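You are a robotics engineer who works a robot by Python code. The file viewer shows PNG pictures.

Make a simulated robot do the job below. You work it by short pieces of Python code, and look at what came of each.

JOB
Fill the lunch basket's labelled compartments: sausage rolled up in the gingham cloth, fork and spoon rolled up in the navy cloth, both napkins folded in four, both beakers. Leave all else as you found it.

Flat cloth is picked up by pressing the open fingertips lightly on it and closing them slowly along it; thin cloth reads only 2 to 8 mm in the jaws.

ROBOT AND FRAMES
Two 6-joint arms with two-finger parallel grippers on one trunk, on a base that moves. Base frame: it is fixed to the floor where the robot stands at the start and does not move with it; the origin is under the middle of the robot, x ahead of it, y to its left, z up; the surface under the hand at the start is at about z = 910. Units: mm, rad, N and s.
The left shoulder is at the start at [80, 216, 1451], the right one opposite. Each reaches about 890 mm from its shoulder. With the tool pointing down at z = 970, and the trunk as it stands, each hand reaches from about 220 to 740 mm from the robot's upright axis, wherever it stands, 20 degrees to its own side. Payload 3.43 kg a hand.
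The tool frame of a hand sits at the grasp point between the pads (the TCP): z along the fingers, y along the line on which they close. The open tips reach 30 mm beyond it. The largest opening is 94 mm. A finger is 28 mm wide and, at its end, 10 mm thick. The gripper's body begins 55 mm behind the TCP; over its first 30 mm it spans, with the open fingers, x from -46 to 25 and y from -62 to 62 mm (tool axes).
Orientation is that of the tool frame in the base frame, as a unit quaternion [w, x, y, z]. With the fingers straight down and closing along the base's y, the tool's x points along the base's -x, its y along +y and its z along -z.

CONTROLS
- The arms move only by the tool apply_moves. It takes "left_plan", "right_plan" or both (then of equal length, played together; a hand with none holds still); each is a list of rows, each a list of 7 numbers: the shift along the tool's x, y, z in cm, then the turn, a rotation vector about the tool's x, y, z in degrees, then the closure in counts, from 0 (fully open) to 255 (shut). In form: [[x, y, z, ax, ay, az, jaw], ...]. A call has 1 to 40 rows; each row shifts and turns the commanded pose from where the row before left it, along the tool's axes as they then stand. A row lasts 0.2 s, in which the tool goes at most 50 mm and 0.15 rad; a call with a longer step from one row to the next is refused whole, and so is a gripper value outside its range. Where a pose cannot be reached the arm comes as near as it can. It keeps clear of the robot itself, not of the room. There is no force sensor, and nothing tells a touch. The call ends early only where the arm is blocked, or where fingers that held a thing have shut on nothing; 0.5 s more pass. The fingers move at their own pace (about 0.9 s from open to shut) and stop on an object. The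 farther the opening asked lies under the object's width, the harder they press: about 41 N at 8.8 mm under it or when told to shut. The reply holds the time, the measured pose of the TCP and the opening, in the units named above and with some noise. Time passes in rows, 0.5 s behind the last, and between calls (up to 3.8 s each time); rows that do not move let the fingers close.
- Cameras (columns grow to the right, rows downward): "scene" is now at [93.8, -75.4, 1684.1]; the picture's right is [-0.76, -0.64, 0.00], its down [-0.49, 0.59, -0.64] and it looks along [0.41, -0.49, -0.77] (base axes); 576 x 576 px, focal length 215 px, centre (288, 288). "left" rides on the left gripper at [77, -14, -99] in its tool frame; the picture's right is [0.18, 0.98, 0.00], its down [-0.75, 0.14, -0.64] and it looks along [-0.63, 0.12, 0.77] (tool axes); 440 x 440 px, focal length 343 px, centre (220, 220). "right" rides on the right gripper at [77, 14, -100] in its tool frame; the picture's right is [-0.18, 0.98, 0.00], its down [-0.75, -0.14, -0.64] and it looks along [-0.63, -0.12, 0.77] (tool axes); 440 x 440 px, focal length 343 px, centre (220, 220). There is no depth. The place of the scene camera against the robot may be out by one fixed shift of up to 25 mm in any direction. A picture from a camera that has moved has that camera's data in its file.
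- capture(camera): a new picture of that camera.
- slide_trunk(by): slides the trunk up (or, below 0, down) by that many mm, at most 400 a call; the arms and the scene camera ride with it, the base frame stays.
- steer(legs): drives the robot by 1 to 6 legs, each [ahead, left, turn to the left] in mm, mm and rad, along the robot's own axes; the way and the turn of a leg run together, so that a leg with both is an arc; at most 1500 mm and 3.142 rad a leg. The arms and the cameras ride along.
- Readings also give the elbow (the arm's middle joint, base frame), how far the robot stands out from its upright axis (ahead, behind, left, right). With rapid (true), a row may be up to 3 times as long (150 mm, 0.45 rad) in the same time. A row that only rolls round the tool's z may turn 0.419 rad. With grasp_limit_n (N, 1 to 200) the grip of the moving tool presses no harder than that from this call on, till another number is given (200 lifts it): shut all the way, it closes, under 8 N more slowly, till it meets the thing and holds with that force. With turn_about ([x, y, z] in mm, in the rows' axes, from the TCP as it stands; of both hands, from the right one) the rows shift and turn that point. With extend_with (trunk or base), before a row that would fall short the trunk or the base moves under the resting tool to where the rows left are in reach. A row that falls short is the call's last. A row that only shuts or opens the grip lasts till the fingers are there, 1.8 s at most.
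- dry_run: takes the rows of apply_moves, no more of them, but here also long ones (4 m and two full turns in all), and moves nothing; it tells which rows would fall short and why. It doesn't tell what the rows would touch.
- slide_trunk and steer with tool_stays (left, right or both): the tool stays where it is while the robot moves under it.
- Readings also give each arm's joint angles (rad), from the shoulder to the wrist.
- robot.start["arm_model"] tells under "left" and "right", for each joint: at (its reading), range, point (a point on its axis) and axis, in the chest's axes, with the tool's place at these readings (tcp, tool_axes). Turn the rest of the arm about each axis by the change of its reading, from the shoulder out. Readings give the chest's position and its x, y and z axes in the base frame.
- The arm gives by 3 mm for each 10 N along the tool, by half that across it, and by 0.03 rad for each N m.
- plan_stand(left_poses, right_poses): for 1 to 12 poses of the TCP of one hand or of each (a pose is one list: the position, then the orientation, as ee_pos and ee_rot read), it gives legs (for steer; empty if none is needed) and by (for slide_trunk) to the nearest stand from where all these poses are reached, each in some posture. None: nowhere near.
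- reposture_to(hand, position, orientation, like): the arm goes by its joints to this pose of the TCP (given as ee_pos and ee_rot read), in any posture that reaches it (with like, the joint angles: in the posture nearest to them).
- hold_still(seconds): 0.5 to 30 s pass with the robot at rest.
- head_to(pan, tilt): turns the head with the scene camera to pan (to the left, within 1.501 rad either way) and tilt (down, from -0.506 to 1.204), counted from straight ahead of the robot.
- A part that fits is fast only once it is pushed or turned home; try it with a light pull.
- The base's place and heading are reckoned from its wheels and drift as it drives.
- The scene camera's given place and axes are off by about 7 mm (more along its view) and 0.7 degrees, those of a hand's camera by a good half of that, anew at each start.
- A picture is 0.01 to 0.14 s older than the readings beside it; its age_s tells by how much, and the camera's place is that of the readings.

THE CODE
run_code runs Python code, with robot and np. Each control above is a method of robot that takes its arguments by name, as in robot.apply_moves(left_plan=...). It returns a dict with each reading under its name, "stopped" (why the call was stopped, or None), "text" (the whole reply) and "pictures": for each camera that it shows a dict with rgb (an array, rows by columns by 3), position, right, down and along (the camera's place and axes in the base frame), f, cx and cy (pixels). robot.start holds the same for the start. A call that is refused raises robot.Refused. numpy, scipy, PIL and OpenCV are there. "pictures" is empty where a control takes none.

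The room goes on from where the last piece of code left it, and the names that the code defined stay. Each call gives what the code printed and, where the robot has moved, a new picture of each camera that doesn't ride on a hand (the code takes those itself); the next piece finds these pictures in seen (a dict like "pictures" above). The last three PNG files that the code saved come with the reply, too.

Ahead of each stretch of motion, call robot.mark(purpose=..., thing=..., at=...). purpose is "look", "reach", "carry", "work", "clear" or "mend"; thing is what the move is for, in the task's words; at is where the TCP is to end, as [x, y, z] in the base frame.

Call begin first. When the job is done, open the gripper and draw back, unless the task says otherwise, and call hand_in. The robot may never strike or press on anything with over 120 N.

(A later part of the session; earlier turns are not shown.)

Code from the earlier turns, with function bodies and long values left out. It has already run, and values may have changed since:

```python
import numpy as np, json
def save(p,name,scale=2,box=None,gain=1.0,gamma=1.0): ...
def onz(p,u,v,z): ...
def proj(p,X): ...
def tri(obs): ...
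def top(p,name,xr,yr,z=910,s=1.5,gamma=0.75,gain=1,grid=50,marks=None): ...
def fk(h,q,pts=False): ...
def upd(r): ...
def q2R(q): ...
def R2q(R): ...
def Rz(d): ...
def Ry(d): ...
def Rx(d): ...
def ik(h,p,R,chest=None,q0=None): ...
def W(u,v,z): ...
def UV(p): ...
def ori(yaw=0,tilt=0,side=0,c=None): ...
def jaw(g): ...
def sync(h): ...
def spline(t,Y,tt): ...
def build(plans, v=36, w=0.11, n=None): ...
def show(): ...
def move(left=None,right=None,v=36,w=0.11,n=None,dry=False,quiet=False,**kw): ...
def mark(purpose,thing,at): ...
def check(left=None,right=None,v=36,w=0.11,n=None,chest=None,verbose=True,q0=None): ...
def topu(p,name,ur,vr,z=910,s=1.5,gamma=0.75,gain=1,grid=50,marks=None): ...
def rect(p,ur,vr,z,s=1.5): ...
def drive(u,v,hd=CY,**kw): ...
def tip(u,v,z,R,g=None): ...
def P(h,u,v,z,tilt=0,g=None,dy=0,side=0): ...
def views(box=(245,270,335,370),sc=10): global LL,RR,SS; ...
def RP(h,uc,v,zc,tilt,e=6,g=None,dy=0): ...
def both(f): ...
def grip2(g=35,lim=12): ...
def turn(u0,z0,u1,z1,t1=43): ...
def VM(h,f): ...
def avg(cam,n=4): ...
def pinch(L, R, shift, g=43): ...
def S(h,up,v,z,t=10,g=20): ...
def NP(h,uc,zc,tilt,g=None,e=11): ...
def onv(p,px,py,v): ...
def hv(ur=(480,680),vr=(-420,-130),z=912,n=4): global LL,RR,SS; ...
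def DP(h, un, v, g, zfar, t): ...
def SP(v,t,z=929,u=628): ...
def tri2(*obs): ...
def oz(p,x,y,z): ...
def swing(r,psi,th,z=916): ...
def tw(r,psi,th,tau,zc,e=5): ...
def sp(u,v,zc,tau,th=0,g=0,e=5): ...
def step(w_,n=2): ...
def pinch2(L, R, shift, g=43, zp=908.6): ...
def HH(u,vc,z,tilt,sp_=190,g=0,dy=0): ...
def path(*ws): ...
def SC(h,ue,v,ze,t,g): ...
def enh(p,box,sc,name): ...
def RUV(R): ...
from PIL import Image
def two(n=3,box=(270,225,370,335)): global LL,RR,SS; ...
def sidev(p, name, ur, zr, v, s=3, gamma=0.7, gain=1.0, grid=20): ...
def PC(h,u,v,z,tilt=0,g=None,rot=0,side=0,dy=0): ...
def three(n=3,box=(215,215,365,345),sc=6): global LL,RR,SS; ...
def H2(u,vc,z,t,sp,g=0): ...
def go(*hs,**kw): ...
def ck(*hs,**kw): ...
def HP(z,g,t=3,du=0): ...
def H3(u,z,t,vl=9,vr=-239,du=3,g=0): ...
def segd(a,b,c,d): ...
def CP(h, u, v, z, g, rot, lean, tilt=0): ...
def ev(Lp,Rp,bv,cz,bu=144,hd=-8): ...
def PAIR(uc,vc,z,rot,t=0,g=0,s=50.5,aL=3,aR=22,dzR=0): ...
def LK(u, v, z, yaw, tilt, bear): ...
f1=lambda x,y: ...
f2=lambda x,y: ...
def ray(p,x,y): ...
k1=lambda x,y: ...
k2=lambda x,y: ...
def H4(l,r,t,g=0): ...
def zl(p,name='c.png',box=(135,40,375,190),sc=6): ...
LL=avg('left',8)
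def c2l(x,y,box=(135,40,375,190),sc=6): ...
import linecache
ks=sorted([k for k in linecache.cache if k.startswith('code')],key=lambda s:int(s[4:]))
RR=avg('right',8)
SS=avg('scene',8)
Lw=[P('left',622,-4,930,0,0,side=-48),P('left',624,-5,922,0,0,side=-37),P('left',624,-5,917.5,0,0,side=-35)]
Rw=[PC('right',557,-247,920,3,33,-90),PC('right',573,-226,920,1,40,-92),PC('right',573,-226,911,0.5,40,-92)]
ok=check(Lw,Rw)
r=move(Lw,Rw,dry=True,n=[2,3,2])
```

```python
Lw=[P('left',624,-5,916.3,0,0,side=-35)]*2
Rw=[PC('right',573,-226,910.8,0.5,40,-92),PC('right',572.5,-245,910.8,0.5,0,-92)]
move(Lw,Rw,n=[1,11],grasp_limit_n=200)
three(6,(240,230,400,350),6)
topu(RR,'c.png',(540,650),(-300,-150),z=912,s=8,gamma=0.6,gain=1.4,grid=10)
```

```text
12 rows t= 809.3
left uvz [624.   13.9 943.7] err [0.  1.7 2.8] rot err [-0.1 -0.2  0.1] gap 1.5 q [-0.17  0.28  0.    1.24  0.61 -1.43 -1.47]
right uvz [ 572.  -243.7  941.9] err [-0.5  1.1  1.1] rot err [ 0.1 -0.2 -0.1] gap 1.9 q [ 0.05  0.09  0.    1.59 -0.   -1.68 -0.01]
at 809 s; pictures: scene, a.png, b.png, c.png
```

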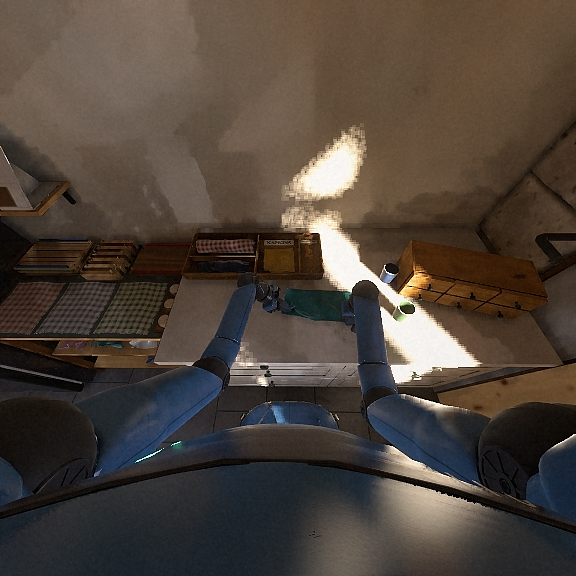

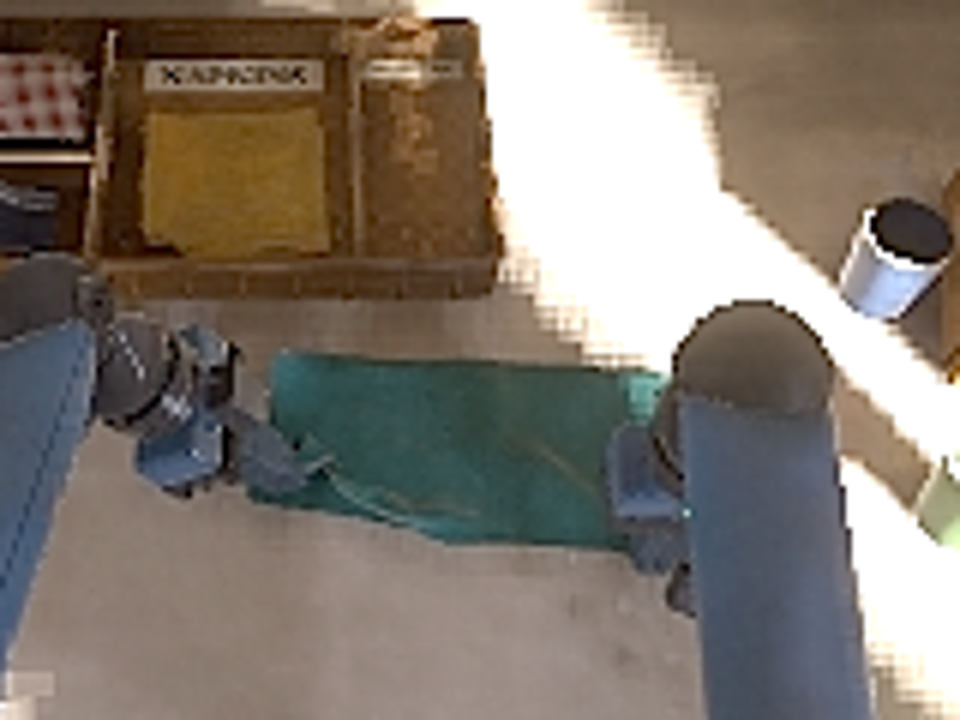

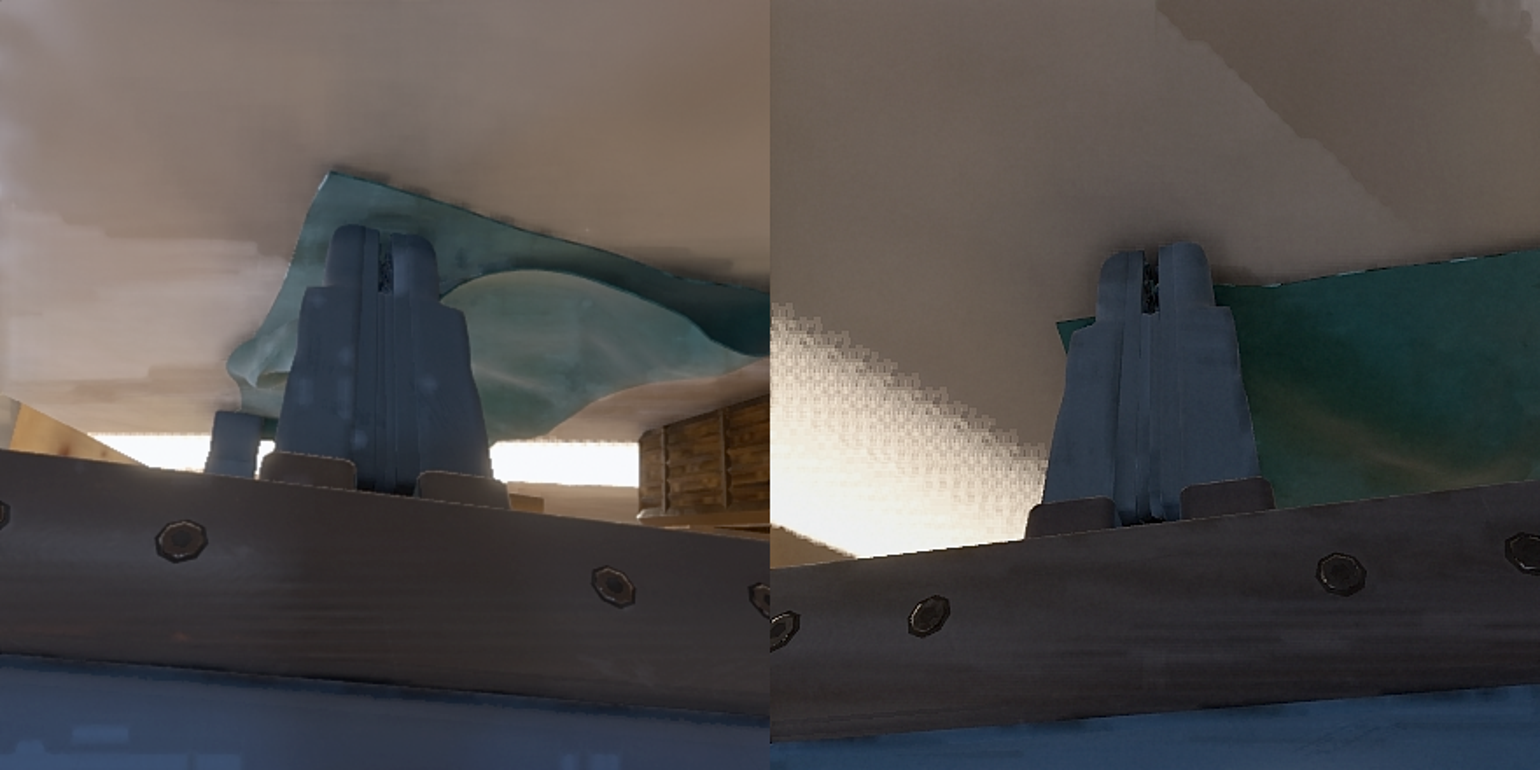

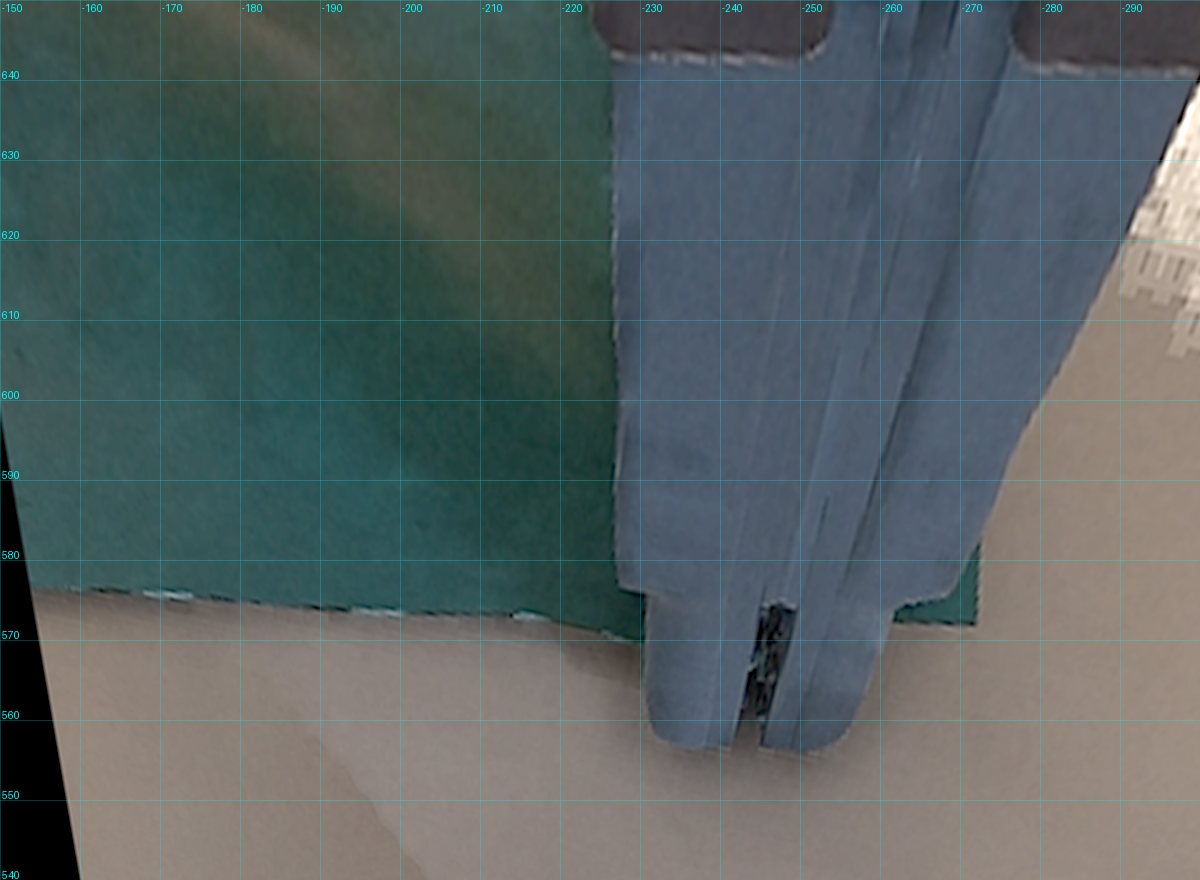

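```python
Lw=[P('left',622,-4,935,0,0,side=-35),P('left',628,-3,975,0,0,side=-35)]
Rw=[PC('right',575,-244,925,0.5,0,-93),PC('right',588,-244,962,0.5,0,-95,3)]
ok=check(Lw,Rw)
if ok:
    mark('mend','teal napkin (re-lay the first fold)',Rw[-1][0])
    move(Lw,Rw,n=[3,4])
    three(6,(240,230,400,350),6)
    topu(SS,'c.png',(540,780),(-320,100),z=913,s=3.2,gamma=0.6,gain=1.2,grid=20)
```

```text
left 3 rows; bad [] [] qmin [-0.17  0.27  0.    1.22  0.6  -1.58 -1.47] qmax [-0.17  0.28  0.    1.41  0.61 -1.42 -1.37] maxstep 0.08 elbow zmin 1164
right 3 rows; bad [] [] qmin [ 0.04  0.1   0.    1.58 -0.01 -1.79 -0.01] qmax [ 0.05  0.12  0.    1.72 -0.01 -1.68  0.04] maxstep 0.06 elbow zmin 1147
7 rows t= 811.2
left uvz [628.3  15.8 999.1] err [ 0.3  1.6 -0.5] rot err [0.  0.1 0.1] gap 1.5 q [-0.17  0.28  0.    1.42  0.6  -1.58 -1.37]
right uvz [ 586.3 -242.6  992.5] err [-0.2  1.   0.5] rot err [0.1 0.2 0.1] gap 1.9 q [ 0.04  0.12  0.    1.73 -0.01 -1.79  0.04]
at 811 s; pictures: scene, a.png, b.png, c.png
```

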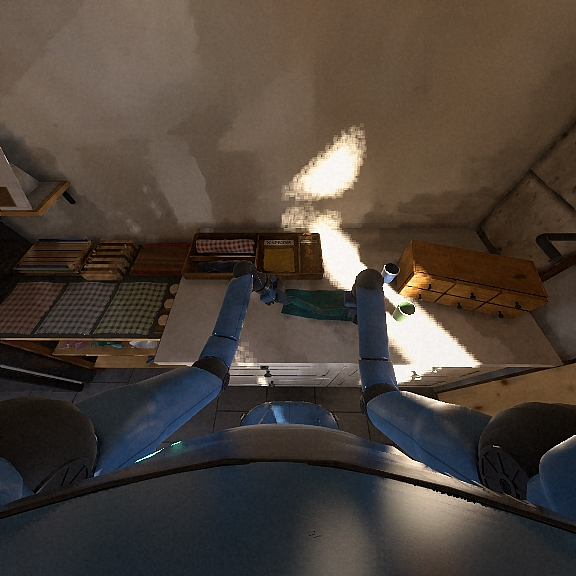

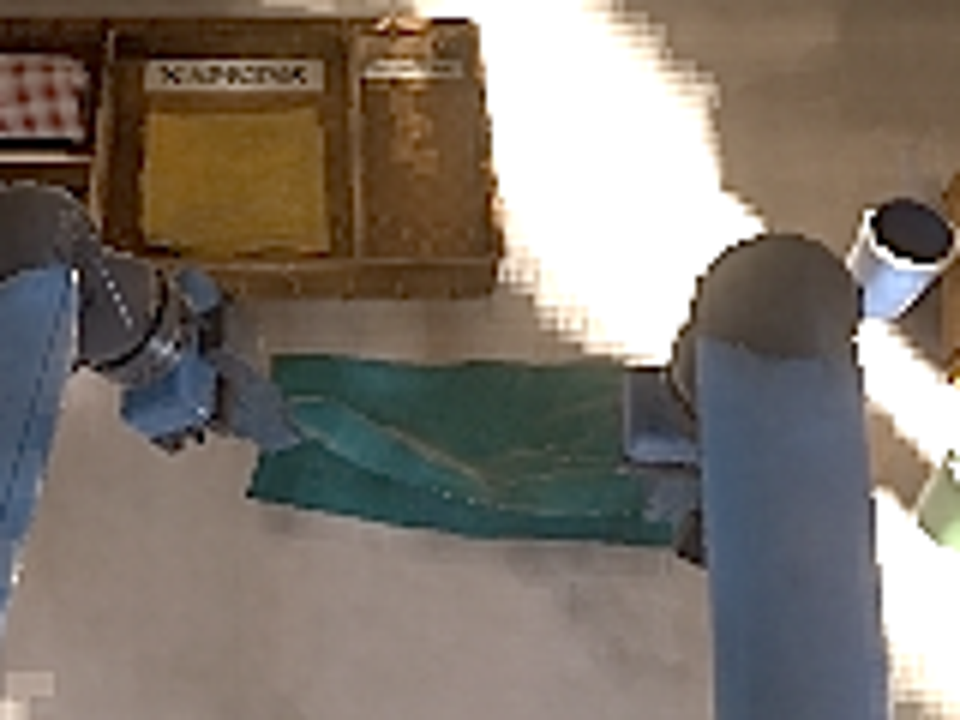

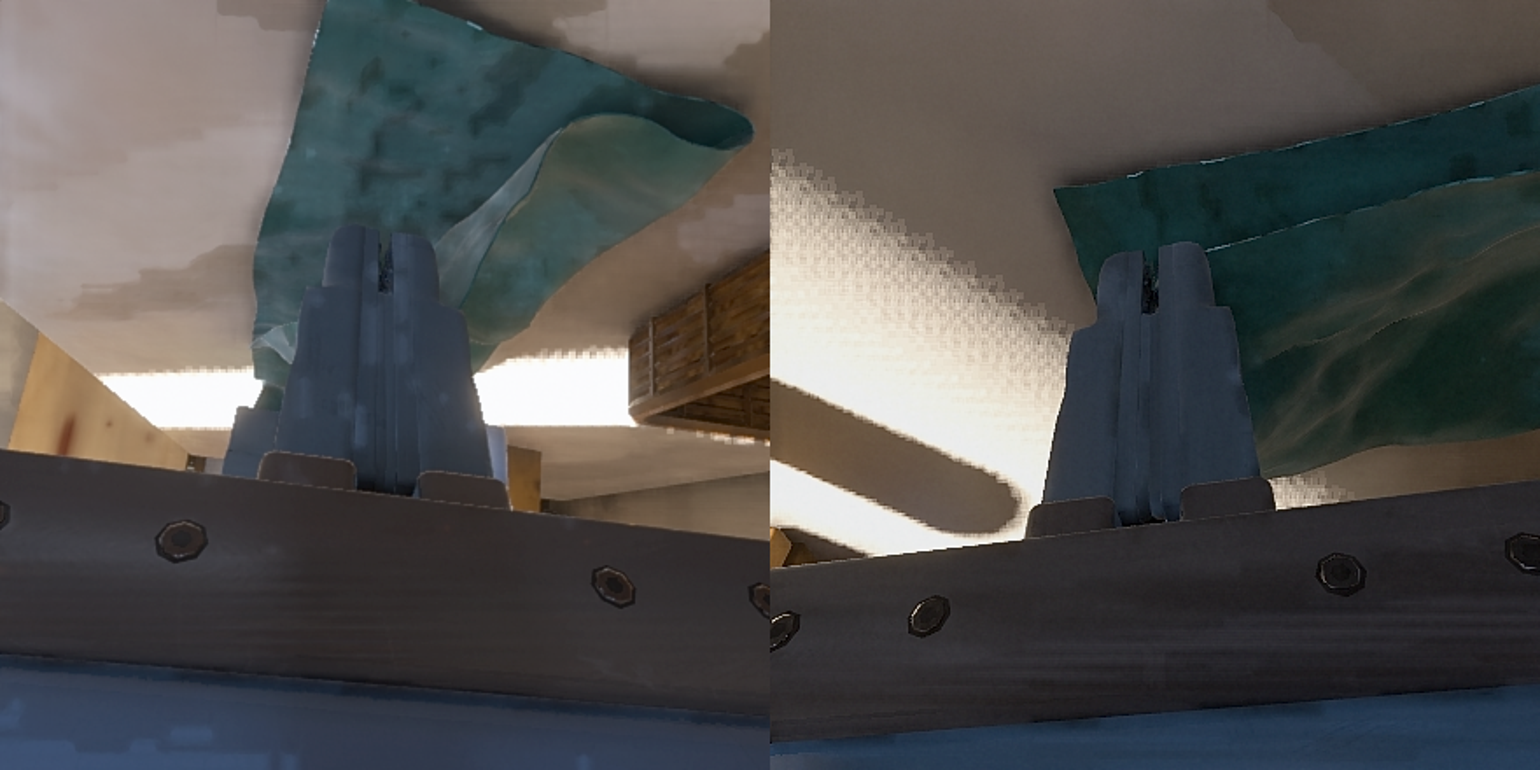

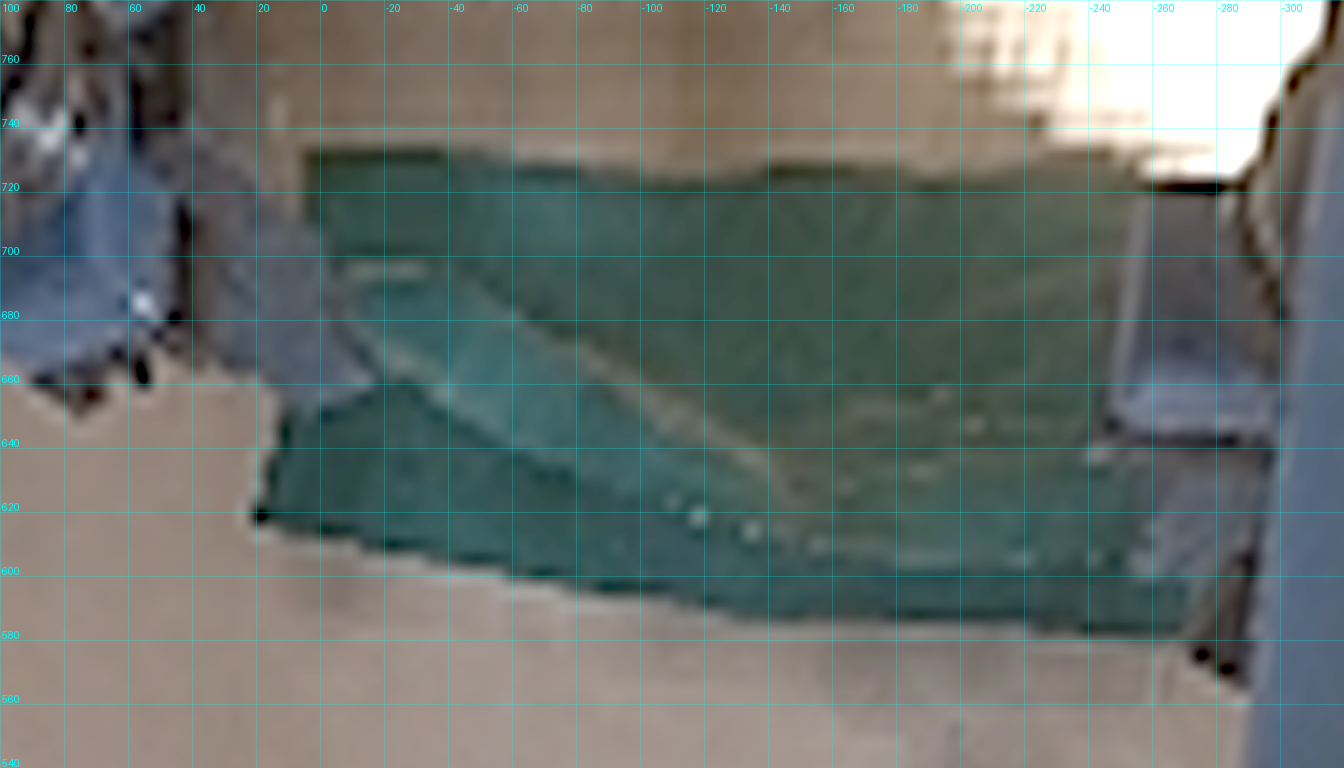

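```python
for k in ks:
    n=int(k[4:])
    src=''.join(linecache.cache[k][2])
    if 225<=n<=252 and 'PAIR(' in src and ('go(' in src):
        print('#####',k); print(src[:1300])
for bv in (-40,-13,0,30):
  for bu in (103,143):
    for rot in (-90,-98):
        L,R=PAIR(669,-134,910,rot,0,56,dzR=4.3)
        e=ev(L,R,bv,1450,bu=bu); print(bv,bu,rot,e[0],e[1],e[2][-1],e[3][-1])
```

```text
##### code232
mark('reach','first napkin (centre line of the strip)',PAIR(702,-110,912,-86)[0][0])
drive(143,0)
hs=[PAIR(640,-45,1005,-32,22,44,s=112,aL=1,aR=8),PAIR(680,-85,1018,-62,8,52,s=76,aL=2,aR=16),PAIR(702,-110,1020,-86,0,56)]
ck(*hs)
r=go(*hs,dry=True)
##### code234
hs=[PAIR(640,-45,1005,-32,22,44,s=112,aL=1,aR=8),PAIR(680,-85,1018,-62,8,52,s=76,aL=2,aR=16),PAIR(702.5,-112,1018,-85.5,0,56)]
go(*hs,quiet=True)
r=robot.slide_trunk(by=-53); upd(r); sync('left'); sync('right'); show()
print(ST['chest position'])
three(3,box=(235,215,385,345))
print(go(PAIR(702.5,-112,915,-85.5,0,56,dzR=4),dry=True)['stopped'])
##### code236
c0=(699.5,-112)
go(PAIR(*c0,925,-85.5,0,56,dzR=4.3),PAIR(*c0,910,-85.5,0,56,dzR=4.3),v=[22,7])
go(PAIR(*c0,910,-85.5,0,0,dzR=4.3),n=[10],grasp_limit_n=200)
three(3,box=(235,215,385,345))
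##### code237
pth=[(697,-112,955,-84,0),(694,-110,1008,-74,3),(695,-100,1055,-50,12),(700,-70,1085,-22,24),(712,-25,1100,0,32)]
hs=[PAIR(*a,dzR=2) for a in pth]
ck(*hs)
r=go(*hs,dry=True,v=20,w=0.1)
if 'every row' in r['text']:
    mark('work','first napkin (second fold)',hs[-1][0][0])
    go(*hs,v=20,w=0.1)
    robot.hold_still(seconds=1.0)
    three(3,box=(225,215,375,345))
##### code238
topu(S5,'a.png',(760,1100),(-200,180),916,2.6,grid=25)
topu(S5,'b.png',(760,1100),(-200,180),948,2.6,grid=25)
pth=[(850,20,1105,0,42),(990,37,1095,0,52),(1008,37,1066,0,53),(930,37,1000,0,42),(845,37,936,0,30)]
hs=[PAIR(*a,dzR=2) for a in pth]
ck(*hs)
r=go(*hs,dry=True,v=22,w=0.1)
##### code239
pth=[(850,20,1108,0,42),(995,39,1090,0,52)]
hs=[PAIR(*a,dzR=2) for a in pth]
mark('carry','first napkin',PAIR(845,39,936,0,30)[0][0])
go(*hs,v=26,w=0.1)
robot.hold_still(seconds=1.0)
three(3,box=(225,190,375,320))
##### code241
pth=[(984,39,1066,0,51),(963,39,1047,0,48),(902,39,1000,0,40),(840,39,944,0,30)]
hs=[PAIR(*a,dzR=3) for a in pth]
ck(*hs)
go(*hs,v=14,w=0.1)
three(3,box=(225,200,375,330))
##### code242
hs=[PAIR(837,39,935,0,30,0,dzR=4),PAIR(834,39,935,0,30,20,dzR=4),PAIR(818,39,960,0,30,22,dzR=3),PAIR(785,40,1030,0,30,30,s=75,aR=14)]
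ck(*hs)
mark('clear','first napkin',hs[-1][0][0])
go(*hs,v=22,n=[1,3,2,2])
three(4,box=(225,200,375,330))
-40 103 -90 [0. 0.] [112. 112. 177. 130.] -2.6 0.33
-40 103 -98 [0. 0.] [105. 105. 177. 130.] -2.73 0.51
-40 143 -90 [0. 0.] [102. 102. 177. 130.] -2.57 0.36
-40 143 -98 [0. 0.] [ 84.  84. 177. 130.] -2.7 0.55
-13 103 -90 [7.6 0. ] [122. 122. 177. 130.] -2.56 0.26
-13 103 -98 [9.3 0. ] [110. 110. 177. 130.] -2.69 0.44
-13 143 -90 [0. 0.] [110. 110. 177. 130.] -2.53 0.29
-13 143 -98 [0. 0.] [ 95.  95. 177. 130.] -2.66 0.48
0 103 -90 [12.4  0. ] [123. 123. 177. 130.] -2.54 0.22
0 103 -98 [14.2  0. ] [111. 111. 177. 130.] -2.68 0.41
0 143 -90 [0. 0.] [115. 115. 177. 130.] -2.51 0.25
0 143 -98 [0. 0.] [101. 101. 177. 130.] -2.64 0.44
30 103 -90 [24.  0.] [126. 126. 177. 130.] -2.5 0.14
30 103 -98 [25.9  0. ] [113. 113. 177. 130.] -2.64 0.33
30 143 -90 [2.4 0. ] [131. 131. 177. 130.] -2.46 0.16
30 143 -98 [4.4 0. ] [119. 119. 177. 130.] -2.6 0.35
at 811 s; pictures: none, as the robot has not moved
```

```python
Lw=[P('left',655,-1,1022,6,0,side=-35),P('left',712,-8,1040,10,0,side=-35)]
Rw=[PC('right',610,-247,995,0,0,-96,7),PC('right',650,-253,1018,0,0,-98,12)]
ok=check(Lw,Rw); r=move(Lw,Rw,dry=True,v=14)
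if ok and 'every row' in r['text']:
    move(Lw,Rw,v=14)
    three(6,(240,230,400,350),6)
    topu(SS,'c.png',(540,800),(-320,100),z=913,s=3.2,gamma=0.6,gain=1.2,grid=20)
```

```text
left 4 rows; bad [] [] qmin [-0.17  0.28  0.    1.37  0.58 -1.61 -1.41] qmax [-0.16  0.44  0.    1.52  0.6  -1.54 -1.36] maxstep 0.09 elbow zmin 1165
right 4 rows; bad [] [] qmin [ 0.04  0.12  0.    1.72 -0.02 -1.81  0.04] qmax [ 0.05  0.22  0.    1.78 -0.01 -1.76  0.08] maxstep 0.04 elbow zmin 1148
9 rows; every row is in reach
9 rows t= 813.6
left uvz [ 707.1   11.2 1064.5] err [-0.6  2.   0.3] rot err [ 0.1 -0.1 -0.1] gap 1.5 q [-0.16  0.44  0.    1.37  0.58 -1.54 -1.41]
right uvz [ 643.4 -251.2 1047.1] err [-0.4  0.9 -0.2] rot err [-0.1 -0.2  0.2] gap 1.9 q [ 0.05  0.21  0.    1.76 -0.02 -1.76  0.08]
at 814 s; pictures: scene, a.png, b.png, c.png
```

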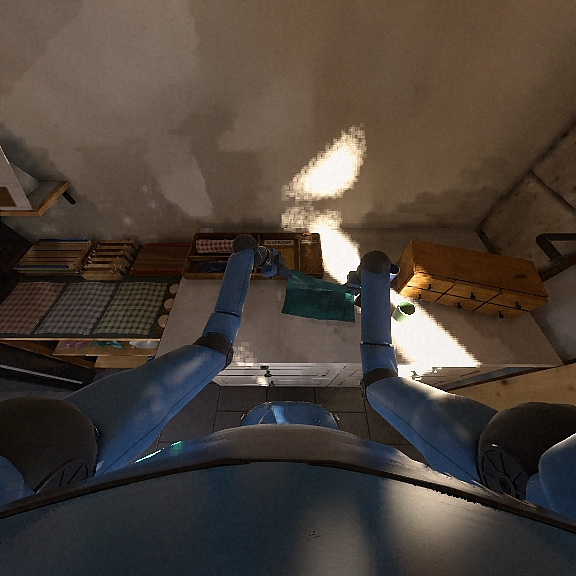

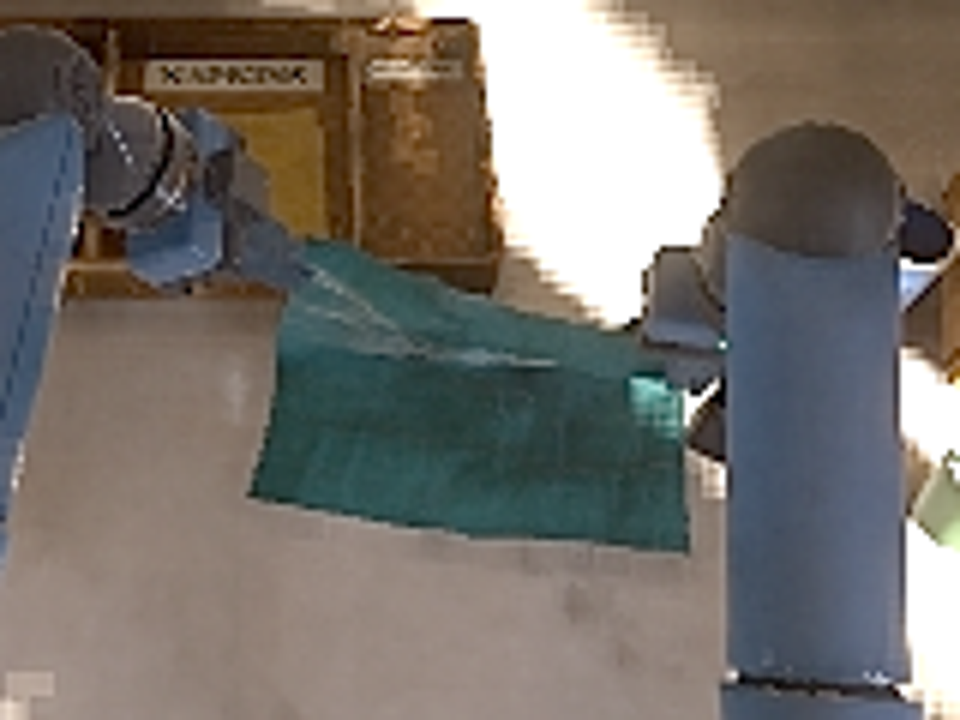

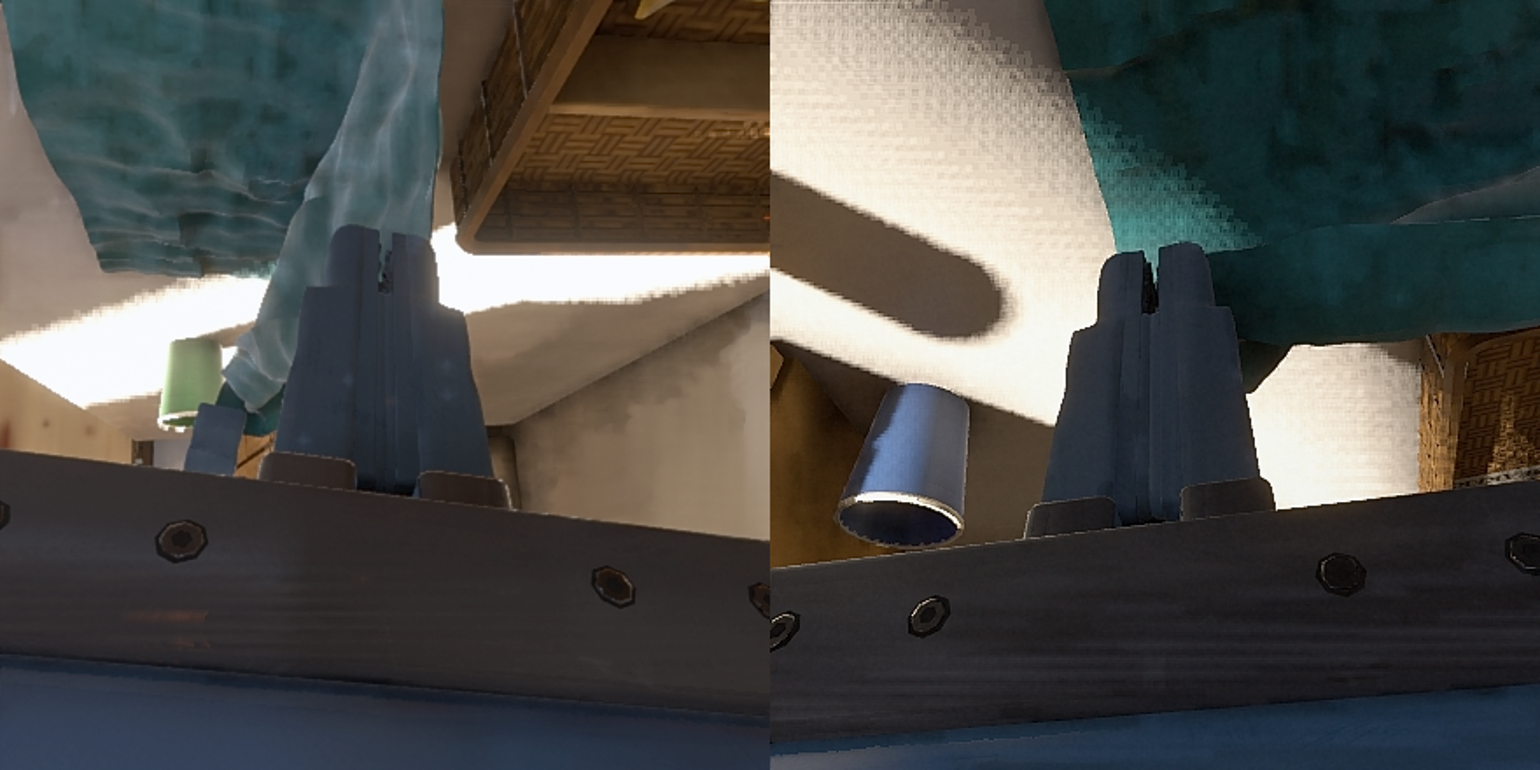

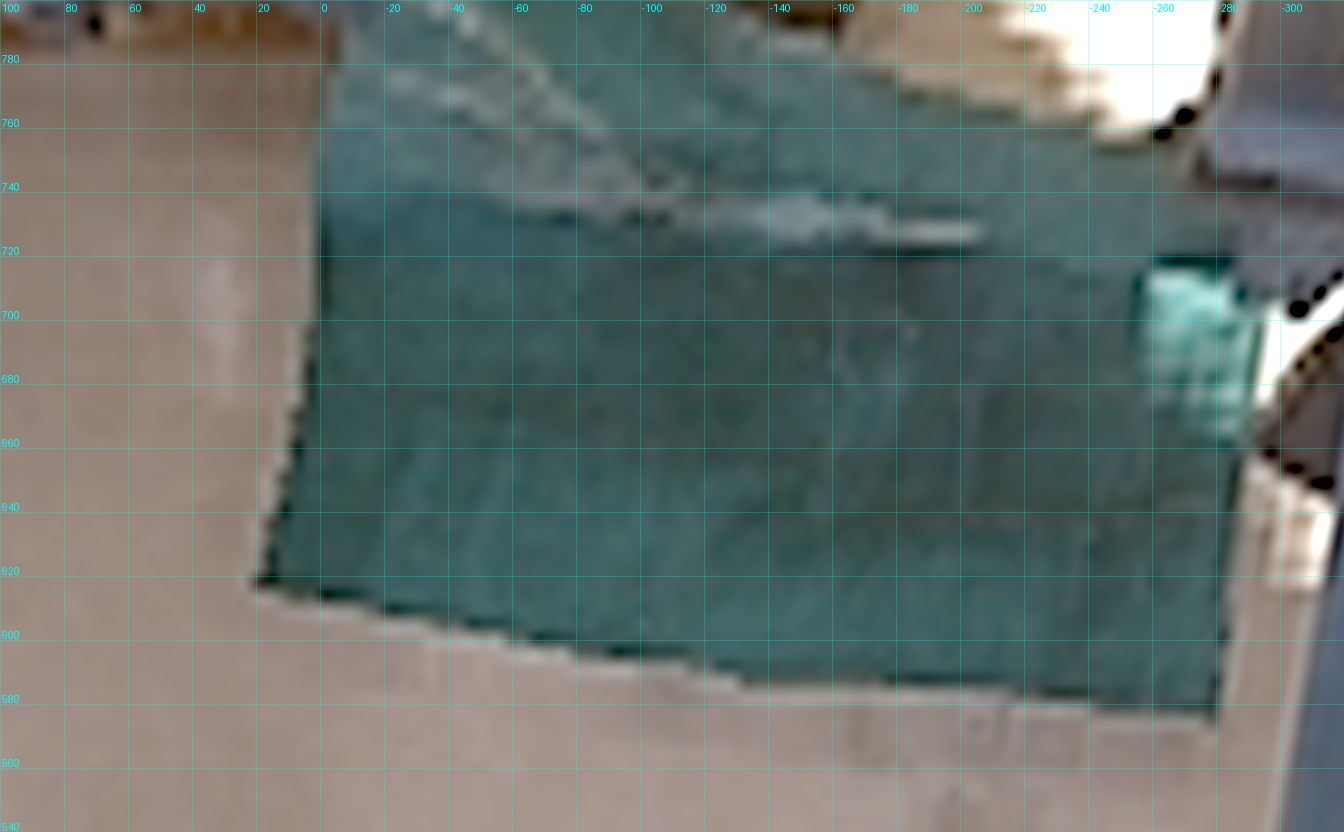

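```python
Lw=[P('left',712,-8,1018,6,0,side=-35),P('left',672,-2,990,-4,0,side=-35),P('left',634,3,950,-18,0,side=-35)]
Rw=[PC('right',652,-253,1004,0,0,-98,10),PC('right',618,-248,975,0,0,-97,5),PC('right',593,-243,940,0,0,-96,0)]
ok=check(Lw,Rw); r=move(Lw,Rw,dry=True,v=14)
if ok and 'every row' in r['text']:
    mark('work','teal napkin (first fold)',Rw[-1][0])
    move(Lw,Rw,v=[9,14,14])
    three(6,(240,230,400,350),6)
    topu(SS,'c.png',(540,800),(-320,100),z=913,s=3.2,gamma=0.6,gain=1.2,grid=20)
```

```text
left 6 rows; bad [] [] qmin [-0.16  0.44  0.    0.96  0.58 -1.66 -1.42] qmax [-0.14  0.5   0.    1.37  0.65 -1.52 -1.34] maxstep 0.12 elbow zmin 1192
right 6 rows; bad [] [] qmin [ 0.05  0.16  0.    1.6  -0.02 -1.77  0.06] qmax [ 0.06  0.23  0.    1.75  0.   -1.75  0.08] maxstep 0.06 elbow zmin 1152
10 rows; every row is in reach
11 rows t= 816.3
left uvz [641.5  22.  973.2] err [-0.1  1.8 -0.2] rot err [ 0.1 -0.1  0. ] gap 1.5 q [-0.13  0.5   0.    0.97  0.65 -1.66 -1.34]
right uvz [ 592.7 -241.8  970.2] err [-0.3  1.2  0.2] rot err [-0.4 -0.1  0.1] gap 1.9 q [ 0.04  0.15  0.    1.61 -0.   -1.76  0.07]
at 816 s; pictures: scene, a.png, b.png, c.png
```

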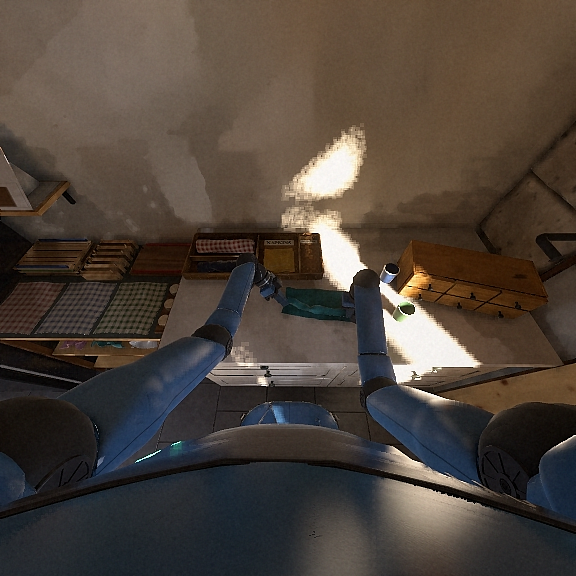

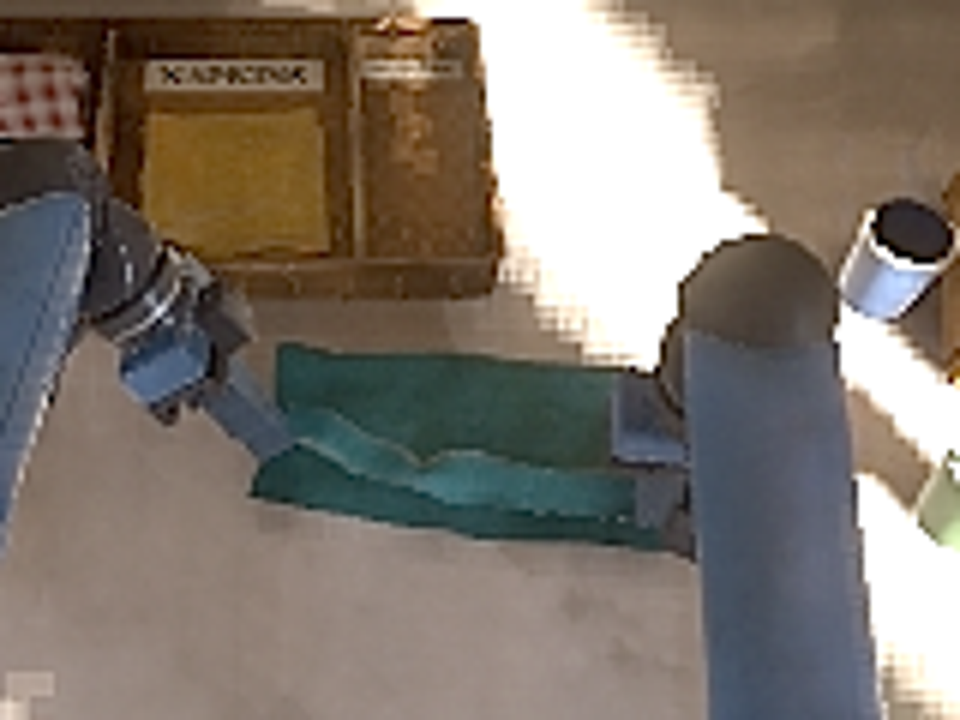

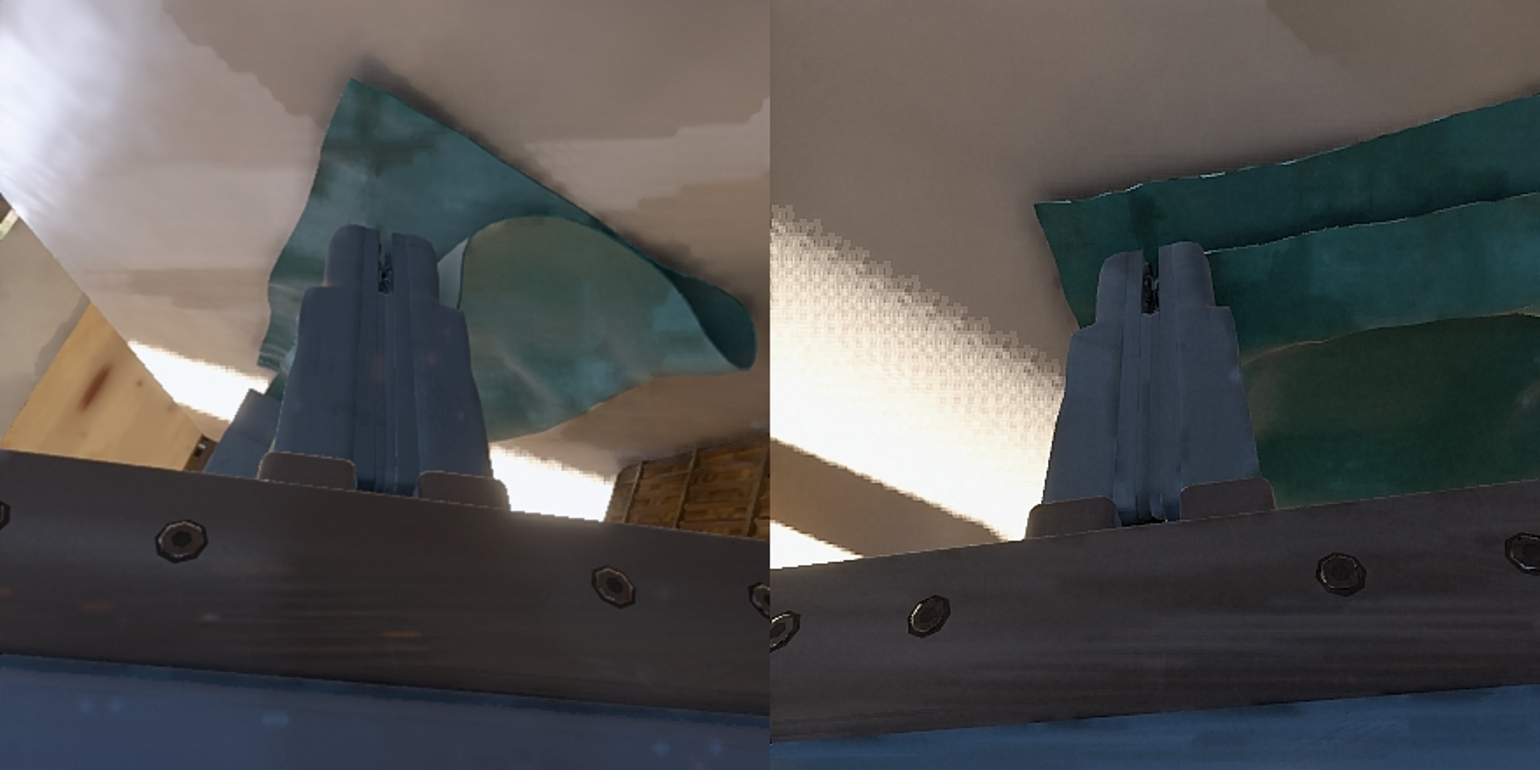

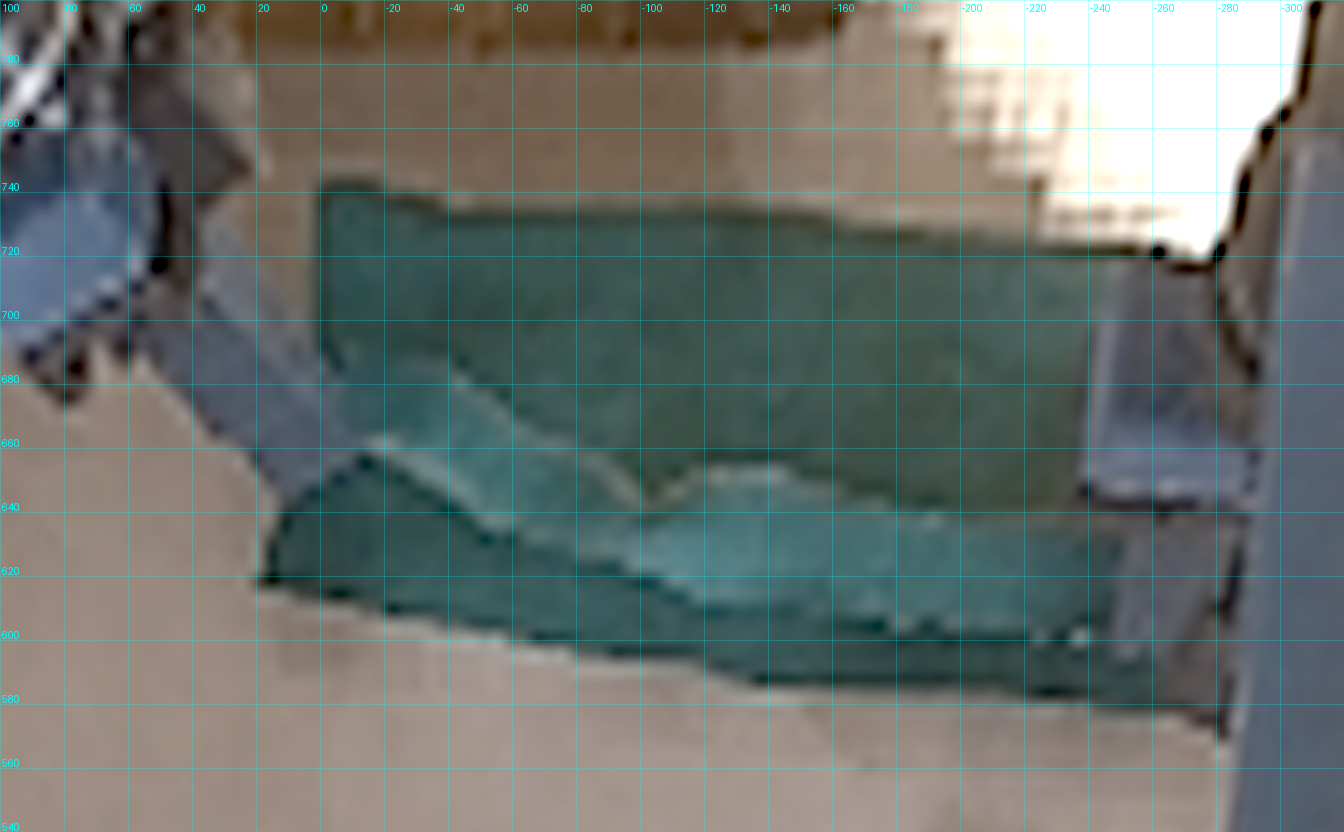

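```python
print(oz(LL,352/1.75,79/1.75,914), oz(RR,(1034-770)/1.75,204/1.75,913))
Lw=[P('left',610,7,929,-24,0,side=-35)]
Rw=[PC('right',581,-243,920,0,0,-96,0)]
ok=check(Lw,Rw); r=move(Lw,Rw,dry=True,v=14)
if ok and 'every row' in r['text']:
    move(Lw,Rw,v=9)
    three(6,(240,230,400,350),6)
    topu(SS,'c.png',(540,800),(-320,100),z=913,s=3.2,gamma=0.6,gain=1.2,grid=20)
```

```text
[608.4  21.7 914. ] [ 569.  -271.4  913. ]
left 1 rows; bad [] [] qmin [-0.14  0.5   0.    0.86  0.65 -1.67 -1.35] qmax [-0.13  0.51  0.    0.96  0.66 -1.66 -1.34] maxstep 0.11 elbow zmin 1204
right 1 rows; bad [] [] qmin [ 0.05  0.12  0.    1.59  0.   -1.76  0.06] qmax [ 0.05  0.16  0.    1.6   0.   -1.71  0.06] maxstep 0.05 elbow zmin 1148
3 rows; every row is in reach
4 rows t= 818.2
left uvz [620.1  25.9 951.5] err [0.1 1.7 0.1] rot err [-0.  -0.4  0.2] gap 1.5 q [-0.13  0.5   0.    0.87  0.66 -1.67 -1.35]
right uvz [ 580.3 -241.9  950.5] err [-0.7  1.1  0.5] rot err [-0.4 -0.1  0.1] gap 1.9 q [ 0.04  0.12  0.    1.59 -0.   -1.71  0.06]
at 818 s; pictures: scene, a.png, b.png, c.png
```

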